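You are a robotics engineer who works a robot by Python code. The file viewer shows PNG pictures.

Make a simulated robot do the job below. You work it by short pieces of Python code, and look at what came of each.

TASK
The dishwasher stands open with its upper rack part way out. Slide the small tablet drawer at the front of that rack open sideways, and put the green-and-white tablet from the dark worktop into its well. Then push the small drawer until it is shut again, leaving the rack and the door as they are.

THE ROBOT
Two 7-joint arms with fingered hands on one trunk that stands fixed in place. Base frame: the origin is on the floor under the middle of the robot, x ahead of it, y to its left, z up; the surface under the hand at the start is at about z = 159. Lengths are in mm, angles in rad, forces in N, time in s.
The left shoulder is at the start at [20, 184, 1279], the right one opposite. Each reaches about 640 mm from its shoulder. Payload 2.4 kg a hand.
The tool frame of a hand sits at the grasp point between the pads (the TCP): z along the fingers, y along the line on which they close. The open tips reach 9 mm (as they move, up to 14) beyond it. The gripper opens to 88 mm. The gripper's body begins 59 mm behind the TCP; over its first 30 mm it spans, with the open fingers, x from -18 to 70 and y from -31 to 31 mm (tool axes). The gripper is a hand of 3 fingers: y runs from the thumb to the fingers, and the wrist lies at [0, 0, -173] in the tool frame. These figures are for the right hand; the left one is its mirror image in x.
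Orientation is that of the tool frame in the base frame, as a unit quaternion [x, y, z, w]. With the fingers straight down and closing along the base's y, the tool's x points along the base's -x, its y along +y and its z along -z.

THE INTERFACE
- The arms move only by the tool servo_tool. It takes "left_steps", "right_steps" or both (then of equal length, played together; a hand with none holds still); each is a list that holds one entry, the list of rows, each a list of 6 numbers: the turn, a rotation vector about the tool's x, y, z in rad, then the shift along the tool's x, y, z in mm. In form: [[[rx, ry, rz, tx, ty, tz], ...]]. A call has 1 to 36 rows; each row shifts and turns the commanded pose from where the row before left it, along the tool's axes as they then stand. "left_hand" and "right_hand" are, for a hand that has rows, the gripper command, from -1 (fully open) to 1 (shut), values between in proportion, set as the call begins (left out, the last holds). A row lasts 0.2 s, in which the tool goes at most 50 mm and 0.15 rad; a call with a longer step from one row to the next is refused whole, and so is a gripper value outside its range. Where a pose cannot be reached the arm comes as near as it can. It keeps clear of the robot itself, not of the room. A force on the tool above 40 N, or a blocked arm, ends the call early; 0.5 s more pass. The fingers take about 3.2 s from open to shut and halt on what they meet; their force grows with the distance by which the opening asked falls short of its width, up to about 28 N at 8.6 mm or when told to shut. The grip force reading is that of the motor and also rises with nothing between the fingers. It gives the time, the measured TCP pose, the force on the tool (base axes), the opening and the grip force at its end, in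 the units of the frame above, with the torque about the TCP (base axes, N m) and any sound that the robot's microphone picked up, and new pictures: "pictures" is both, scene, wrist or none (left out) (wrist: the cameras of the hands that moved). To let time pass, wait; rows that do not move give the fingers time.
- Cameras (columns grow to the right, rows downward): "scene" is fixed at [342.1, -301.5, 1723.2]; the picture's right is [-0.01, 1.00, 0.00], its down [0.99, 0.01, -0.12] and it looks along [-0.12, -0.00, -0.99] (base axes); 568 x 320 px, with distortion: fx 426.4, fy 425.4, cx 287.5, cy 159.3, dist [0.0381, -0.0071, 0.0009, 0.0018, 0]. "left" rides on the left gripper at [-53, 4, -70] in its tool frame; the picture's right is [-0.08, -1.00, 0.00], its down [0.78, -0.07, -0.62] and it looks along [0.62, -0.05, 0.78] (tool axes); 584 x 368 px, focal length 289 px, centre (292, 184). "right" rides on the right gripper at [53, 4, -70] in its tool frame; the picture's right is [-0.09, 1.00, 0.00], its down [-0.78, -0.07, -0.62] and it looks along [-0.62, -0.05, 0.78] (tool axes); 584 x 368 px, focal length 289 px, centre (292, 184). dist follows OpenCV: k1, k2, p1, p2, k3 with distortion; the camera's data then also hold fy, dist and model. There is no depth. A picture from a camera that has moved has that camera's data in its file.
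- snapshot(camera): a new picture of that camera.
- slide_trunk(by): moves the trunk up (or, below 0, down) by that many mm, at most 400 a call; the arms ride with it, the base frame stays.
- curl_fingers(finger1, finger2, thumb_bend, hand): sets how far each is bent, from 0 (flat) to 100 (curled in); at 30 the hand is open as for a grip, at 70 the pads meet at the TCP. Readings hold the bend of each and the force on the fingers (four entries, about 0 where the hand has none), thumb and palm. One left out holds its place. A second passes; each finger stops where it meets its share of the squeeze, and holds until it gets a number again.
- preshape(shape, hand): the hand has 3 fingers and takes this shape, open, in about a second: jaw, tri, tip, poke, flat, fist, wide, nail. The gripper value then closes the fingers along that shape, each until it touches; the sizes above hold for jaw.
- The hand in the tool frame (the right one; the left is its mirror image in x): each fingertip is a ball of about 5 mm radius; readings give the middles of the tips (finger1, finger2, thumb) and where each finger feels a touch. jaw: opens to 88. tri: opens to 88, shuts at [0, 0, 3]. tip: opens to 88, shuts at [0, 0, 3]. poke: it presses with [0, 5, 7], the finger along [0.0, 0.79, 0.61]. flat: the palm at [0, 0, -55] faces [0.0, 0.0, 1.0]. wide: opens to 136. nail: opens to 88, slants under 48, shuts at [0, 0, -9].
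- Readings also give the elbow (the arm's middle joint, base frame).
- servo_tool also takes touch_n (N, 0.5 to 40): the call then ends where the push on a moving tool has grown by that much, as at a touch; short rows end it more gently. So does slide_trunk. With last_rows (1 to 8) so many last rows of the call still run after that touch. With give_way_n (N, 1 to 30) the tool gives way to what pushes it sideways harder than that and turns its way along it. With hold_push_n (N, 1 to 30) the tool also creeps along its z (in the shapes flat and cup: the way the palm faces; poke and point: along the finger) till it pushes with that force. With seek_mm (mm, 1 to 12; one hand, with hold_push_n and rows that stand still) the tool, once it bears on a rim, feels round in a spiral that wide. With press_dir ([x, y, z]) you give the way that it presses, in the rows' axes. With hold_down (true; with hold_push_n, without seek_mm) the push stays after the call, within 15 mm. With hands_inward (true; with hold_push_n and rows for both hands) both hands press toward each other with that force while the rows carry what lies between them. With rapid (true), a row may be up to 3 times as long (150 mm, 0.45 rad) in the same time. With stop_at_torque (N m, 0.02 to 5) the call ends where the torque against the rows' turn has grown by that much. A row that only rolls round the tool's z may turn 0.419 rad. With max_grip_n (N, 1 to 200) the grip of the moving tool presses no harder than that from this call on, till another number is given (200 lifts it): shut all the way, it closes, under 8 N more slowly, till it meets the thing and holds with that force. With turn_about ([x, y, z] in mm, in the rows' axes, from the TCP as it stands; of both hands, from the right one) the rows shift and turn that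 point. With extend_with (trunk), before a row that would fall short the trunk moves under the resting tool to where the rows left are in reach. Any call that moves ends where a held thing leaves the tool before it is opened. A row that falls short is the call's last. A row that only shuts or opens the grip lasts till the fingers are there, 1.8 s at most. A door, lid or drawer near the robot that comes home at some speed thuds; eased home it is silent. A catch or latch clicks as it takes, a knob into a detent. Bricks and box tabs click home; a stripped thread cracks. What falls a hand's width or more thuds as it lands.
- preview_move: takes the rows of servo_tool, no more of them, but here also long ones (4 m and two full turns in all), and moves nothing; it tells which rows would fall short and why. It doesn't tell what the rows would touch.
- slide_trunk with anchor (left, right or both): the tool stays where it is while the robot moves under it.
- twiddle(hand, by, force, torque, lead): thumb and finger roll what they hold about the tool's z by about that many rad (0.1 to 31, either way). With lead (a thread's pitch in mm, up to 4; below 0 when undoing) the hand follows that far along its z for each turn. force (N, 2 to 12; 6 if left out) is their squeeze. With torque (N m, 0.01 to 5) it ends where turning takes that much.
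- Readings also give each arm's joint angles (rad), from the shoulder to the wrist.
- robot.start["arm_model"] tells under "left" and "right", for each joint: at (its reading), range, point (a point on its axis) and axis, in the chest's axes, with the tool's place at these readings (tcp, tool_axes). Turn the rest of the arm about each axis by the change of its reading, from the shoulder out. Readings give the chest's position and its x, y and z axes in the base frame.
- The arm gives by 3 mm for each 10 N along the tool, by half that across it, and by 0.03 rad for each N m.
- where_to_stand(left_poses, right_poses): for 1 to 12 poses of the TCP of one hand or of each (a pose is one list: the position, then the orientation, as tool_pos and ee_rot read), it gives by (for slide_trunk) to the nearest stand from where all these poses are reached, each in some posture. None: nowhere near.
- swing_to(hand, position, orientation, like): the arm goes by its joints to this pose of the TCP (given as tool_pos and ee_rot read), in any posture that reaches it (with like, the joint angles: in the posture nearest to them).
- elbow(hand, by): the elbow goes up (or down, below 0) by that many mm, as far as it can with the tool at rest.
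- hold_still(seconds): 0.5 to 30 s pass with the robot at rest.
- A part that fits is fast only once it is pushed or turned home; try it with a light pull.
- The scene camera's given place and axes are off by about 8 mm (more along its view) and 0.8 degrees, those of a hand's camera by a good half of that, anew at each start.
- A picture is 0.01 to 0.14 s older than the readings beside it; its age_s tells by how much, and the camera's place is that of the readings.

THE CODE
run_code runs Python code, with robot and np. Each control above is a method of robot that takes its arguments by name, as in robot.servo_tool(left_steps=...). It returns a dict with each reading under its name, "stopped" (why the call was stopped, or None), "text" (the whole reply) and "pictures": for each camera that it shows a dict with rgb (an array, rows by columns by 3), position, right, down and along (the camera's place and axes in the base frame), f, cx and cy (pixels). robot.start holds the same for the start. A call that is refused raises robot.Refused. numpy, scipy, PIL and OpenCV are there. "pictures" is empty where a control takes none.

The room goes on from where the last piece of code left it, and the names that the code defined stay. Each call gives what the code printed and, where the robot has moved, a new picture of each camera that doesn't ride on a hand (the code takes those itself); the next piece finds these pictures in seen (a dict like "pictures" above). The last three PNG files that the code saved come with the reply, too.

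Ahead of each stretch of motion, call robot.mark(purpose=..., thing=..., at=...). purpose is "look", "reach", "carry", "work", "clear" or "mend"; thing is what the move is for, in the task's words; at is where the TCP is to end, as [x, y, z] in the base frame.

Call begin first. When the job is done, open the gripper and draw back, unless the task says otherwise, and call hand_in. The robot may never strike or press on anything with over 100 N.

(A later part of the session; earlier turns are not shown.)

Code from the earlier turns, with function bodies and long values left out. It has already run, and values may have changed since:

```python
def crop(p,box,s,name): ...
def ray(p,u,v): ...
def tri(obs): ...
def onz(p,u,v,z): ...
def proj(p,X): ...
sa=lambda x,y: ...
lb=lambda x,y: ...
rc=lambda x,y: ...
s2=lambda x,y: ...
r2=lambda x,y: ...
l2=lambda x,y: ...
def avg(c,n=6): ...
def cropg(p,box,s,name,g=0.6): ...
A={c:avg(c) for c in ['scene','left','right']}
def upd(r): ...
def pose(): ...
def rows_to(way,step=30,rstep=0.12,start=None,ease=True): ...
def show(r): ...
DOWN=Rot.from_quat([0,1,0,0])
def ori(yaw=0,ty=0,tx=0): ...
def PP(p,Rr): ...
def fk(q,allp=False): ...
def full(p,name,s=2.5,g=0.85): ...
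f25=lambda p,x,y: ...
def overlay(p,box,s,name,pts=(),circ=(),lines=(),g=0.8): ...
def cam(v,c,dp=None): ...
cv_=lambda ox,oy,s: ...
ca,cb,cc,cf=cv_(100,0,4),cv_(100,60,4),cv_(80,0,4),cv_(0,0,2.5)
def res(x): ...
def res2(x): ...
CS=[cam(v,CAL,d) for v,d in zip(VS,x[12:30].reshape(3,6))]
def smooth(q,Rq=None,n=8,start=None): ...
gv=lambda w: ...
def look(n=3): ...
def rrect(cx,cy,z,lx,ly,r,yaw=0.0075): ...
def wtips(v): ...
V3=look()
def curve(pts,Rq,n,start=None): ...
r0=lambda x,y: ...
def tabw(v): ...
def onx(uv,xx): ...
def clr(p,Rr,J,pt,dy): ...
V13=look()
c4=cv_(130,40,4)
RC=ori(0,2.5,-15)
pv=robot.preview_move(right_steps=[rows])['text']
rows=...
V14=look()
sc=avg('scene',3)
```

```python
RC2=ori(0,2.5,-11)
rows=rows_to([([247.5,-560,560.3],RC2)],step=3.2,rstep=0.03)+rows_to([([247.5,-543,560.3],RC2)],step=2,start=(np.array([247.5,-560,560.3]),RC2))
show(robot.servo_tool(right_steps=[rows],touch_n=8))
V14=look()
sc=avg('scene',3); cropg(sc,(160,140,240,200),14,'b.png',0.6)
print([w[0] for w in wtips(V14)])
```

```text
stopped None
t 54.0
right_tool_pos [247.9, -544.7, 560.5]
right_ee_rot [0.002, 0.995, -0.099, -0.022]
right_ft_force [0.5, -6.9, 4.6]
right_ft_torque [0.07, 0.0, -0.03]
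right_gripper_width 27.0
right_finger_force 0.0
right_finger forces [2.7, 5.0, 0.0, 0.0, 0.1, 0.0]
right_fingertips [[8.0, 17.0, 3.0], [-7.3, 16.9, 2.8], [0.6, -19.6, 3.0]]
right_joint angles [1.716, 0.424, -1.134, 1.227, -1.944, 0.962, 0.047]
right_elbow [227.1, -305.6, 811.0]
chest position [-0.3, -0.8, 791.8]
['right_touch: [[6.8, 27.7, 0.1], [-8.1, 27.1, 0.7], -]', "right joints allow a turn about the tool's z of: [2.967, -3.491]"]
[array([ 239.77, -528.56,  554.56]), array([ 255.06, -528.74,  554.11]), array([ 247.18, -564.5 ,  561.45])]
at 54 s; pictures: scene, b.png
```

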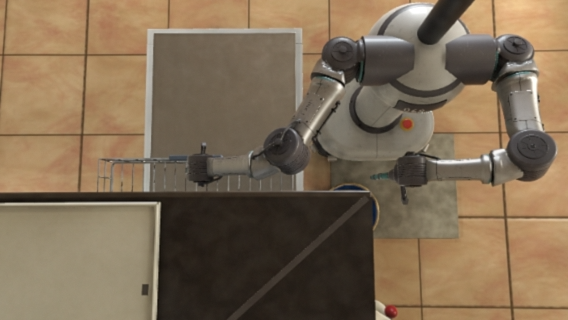

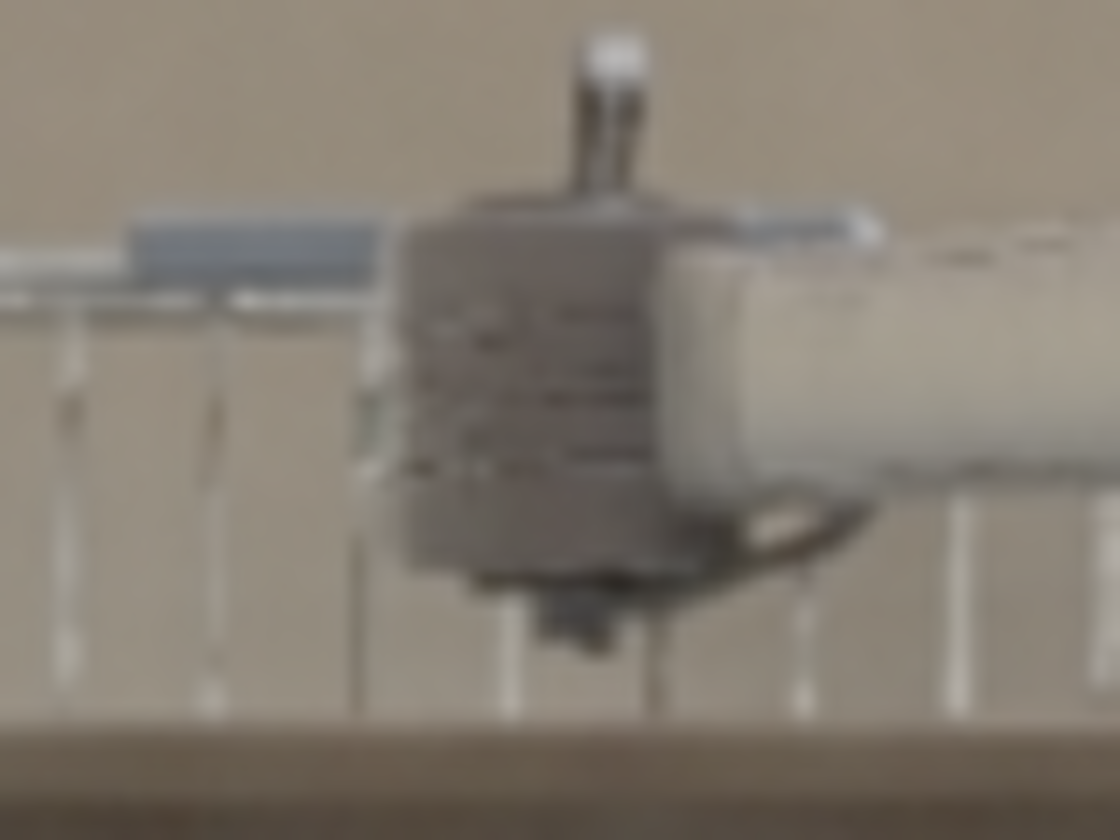

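```python
robot.mark(purpose="clear",thing="small tablet drawer",at=[170,-450,760])
show(robot.servo_tool(right_steps=[curve([[248,-551,590],[247,-535,650]],ori(0,1.5,-7),7)]))
V15=look()
overlay(V15,(120,0,440,200),4,'a.png',lines=[rrect(247,-548.5,561,48,65,8)])
overlay(CS[2],(120,0,440,200),4,'b.png',lines=[rrect(247,-548.5,561,48,65,8)])
```

```text
stopped None
t 55.9
right_tool_pos [248.0, -534.4, 650.0]
right_ee_rot [-0.002, 0.998, -0.063, -0.016]
right_ft_force [0.5, -0.2, -0.2]
right_ft_torque [0.02, -0.03, 0.03]
right_gripper_width 28.7
right_finger_force 0.1
right_finger forces [0.1, 0.0, 0.0, 0.0, 0.0, 0.1]
right_fingertips [[7.5, 19.9, 2.5], [-7.7, 20.4, 2.6], [0.6, -19.6, 3.0]]
right_joint angles [1.936, 0.374, -1.325, 1.257, -2.063, 1.211, 0.047]
right_elbow [221.3, -293.7, 862.7]
chest position [-0.2, -0.8, 791.8]
["right joints allow a turn about the tool's z of: [2.967, -3.316]"]
at 56 s; pictures: scene, a.png, b.png
```

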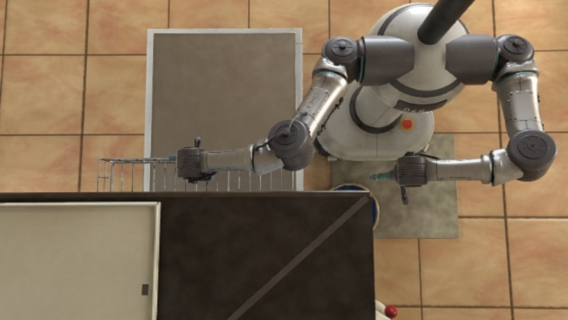

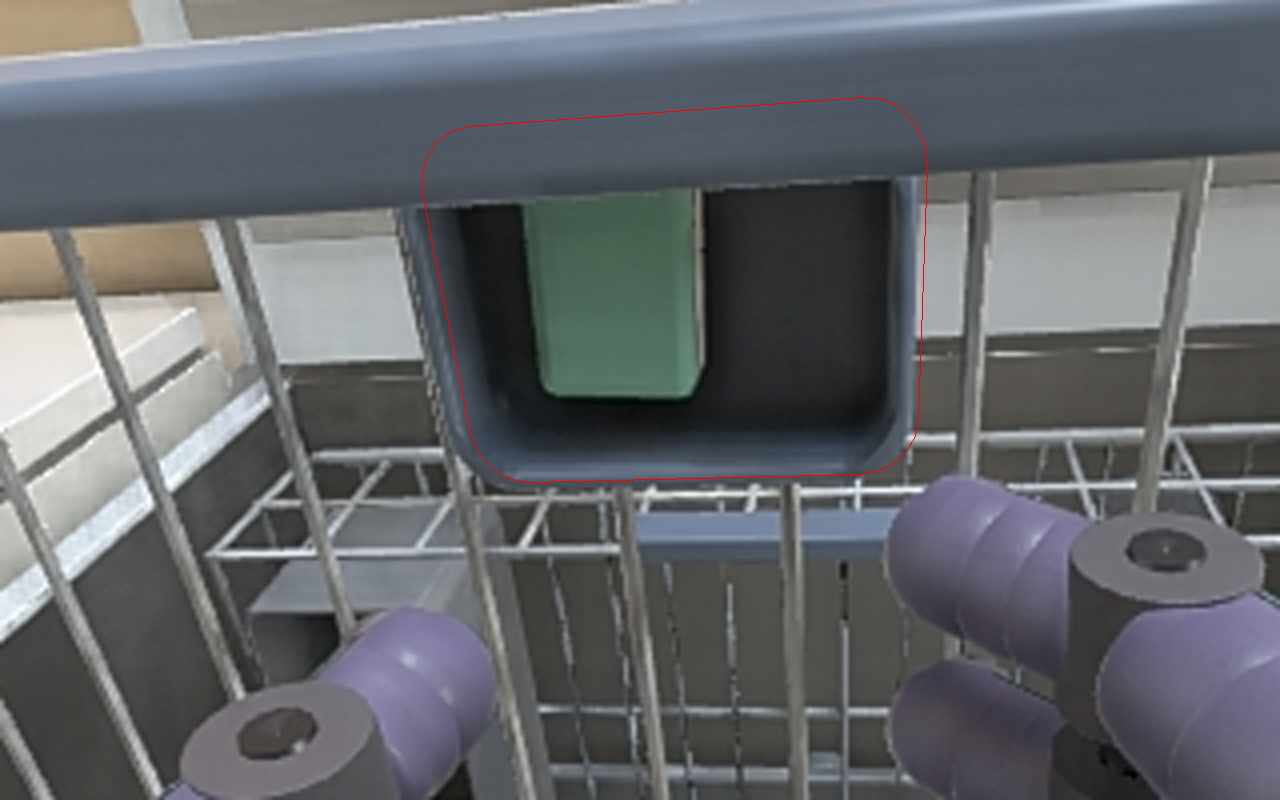

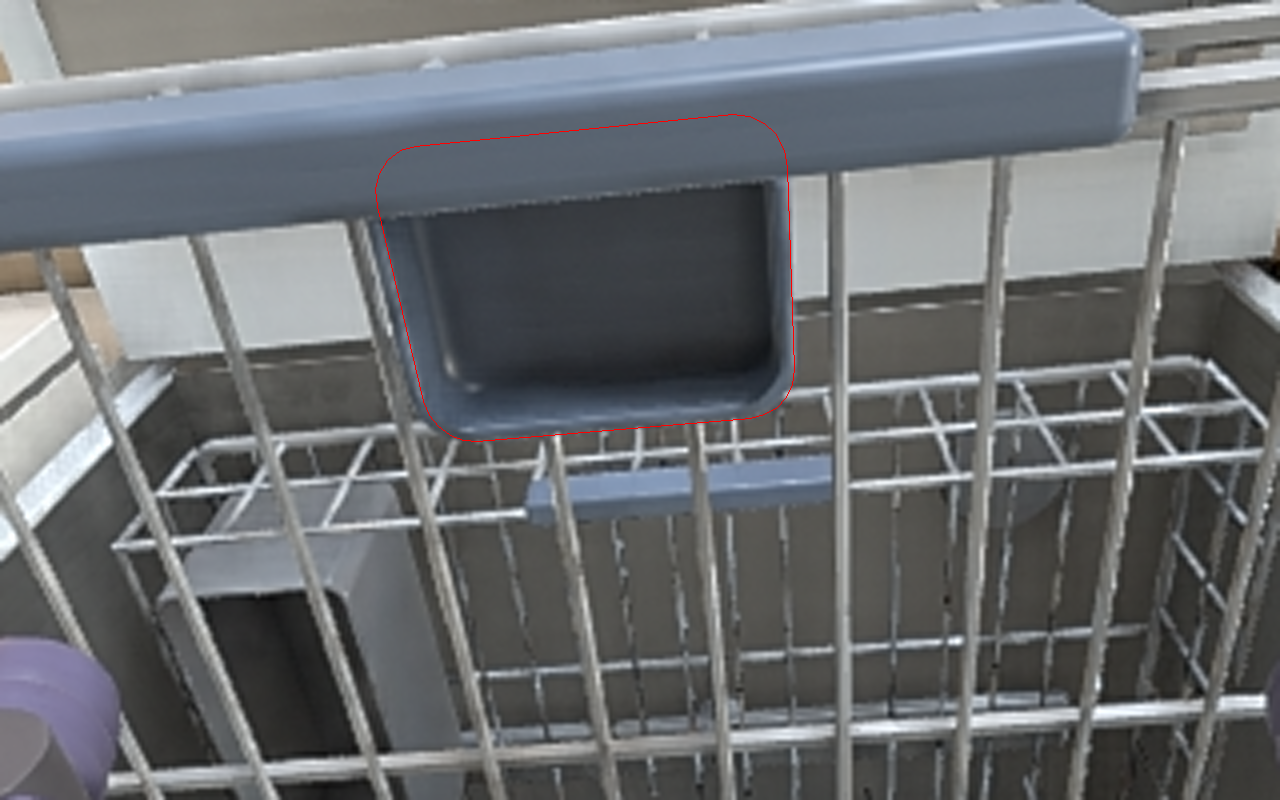

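```python
k=cv_(120,0,4)
for nm,v,w,e in (('now',V15,[(628,540),(793,540),(972,400),(303,470)],[(916,300),(433,330)]),('before',CS[2],[(564,500),(701,500),(839,400),(250,400)],[(792,300),(398,330)])):
    W=np.array([onz(v,*k(*a),528) for a in w]); E=np.array([onz(v,*k(*a),560) for a in e])
    print(nm,W[:,1],E[:,1],'drawer vs wires',(E[:,1].mean()-W[:2,1].mean()).round(2))
W=np.array([onz(V3,*cf(*a),528) for a in [(648,470),(758,470)]]); E=np.array([onz(V3,*cf(*a),560) for a in [(813,330),(468,330)]])
print('before2',W[:,1],E[:,1],(E[:,1].mean()-W[:2,1].mean()).round(2))
```

```text
now [-566.85 -536.23 -506.12 -627.09] [-516.76 -583.79] drawer vs wires 1.27
before [-564.46 -534.89 -505.07 -625.35] [-515.88 -582.67] drawer vs wires 0.4
before2 [-564.2  -534.53] [-515.04 -582.12] 0.78
at 56 s; pictures: none, as the robot has not moved
```

```python
robot.mark(purpose="clear",thing="small tablet drawer",at=[135,-475,740])
rows=curve([[225,-522,715],[135,-475,740]],DOWN,10)
pv=robot.preview_move(right_steps=[rows])['text']; print(pv)
assert pv.startswith('every')
show(robot.servo_tool(right_steps=[rows],right_hand=-1))
sc=avg('scene',4); cropg(sc,(160,140,240,200),14,'a.png',0.6); cropg(A['scene'],(160,140,240,200),14,'b.png',0.6)
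```

```text
every row is in reach
right fingertips at the last pose, as now bent (base frame): [[126.0, -454.0, 736.0], [142.0, -454.0, 736.0], [134.0, -494.0, 736.0]]
stopped None
t 58.2
right_tool_pos [134.6, -473.8, 739.1]
right_ee_rot [-0.002, 1.0, -0.001, 0.003]
right_ft_force [-0.6, 0.2, -0.8]
right_ft_torque [0.02, 0.0, 0.03]
right_gripper_width 87.8
right_finger_force 0.2
right_finger forces [0.0, 0.1, 0.1, 0.1, 0.0, 0.0]
right_fingertips [[8.1, 48.7, 3.7], [-8.1, 49.5, 4.3], [-1.2, -50.6, 2.7]]
right_joint angles [2.316, 0.211, -1.613, 1.768, -2.271, 1.33, -0.34]
right_elbow [187.7, -260.7, 950.3]
chest position [-0.2, -0.7, 792.3]
["right joints allow a turn about the tool's z of: [3.491, -3.142]"]
at 58 s; pictures: scene, a.png, b.png
```

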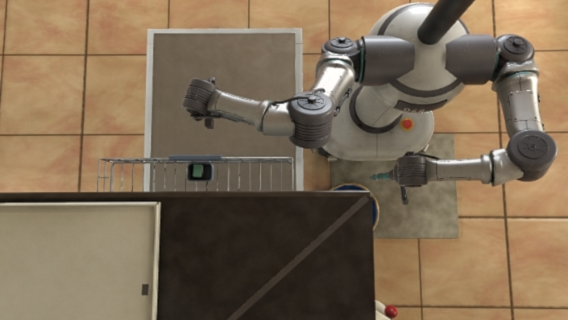

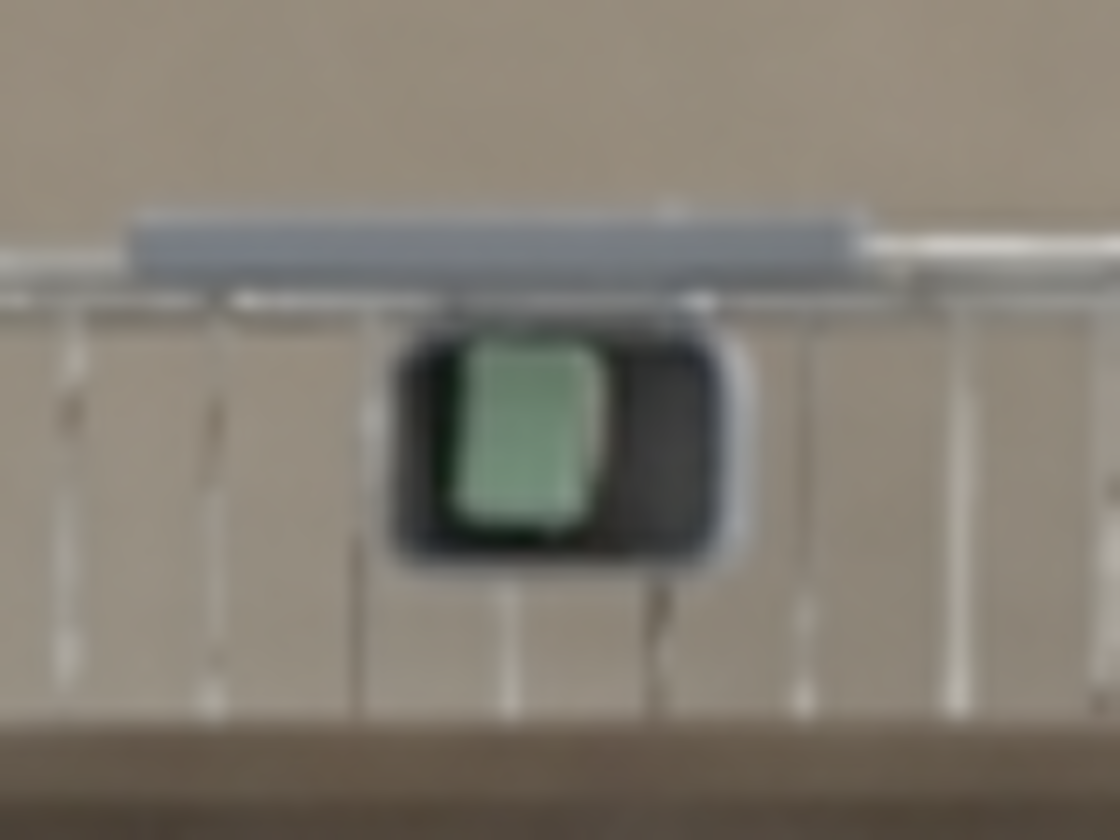

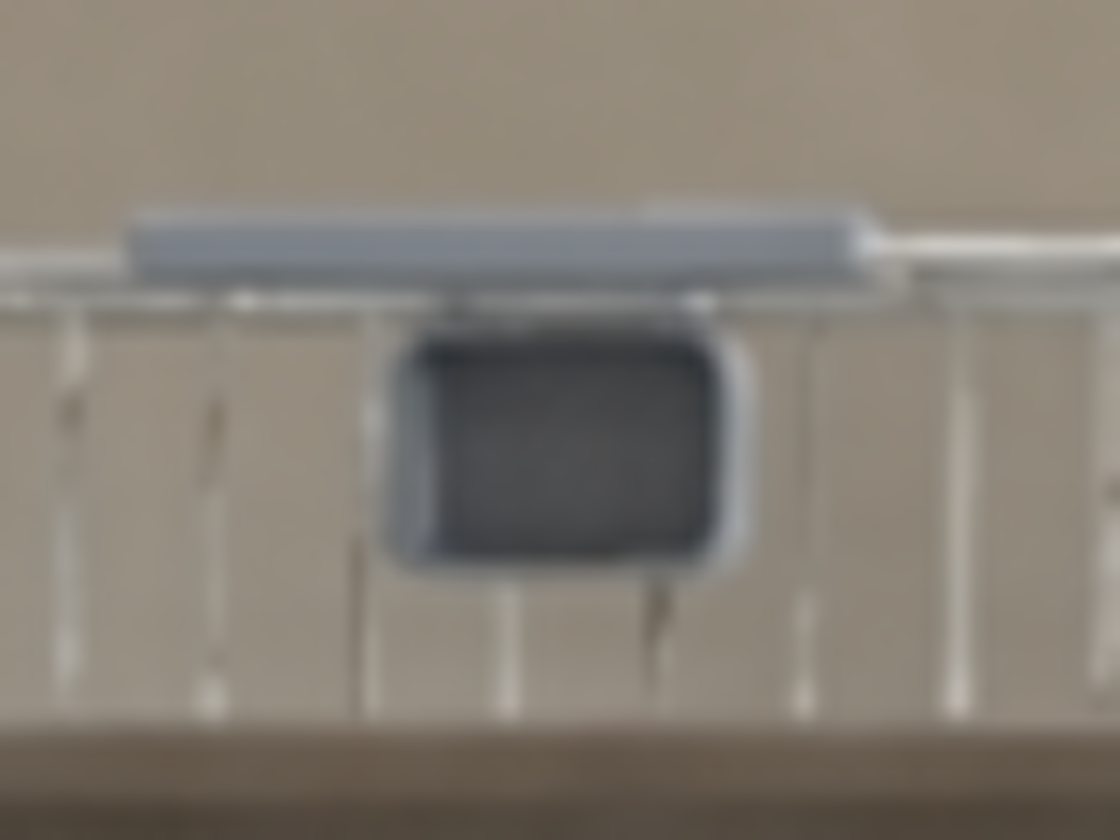

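Request:
hand_in()

```text
Handed in.
```

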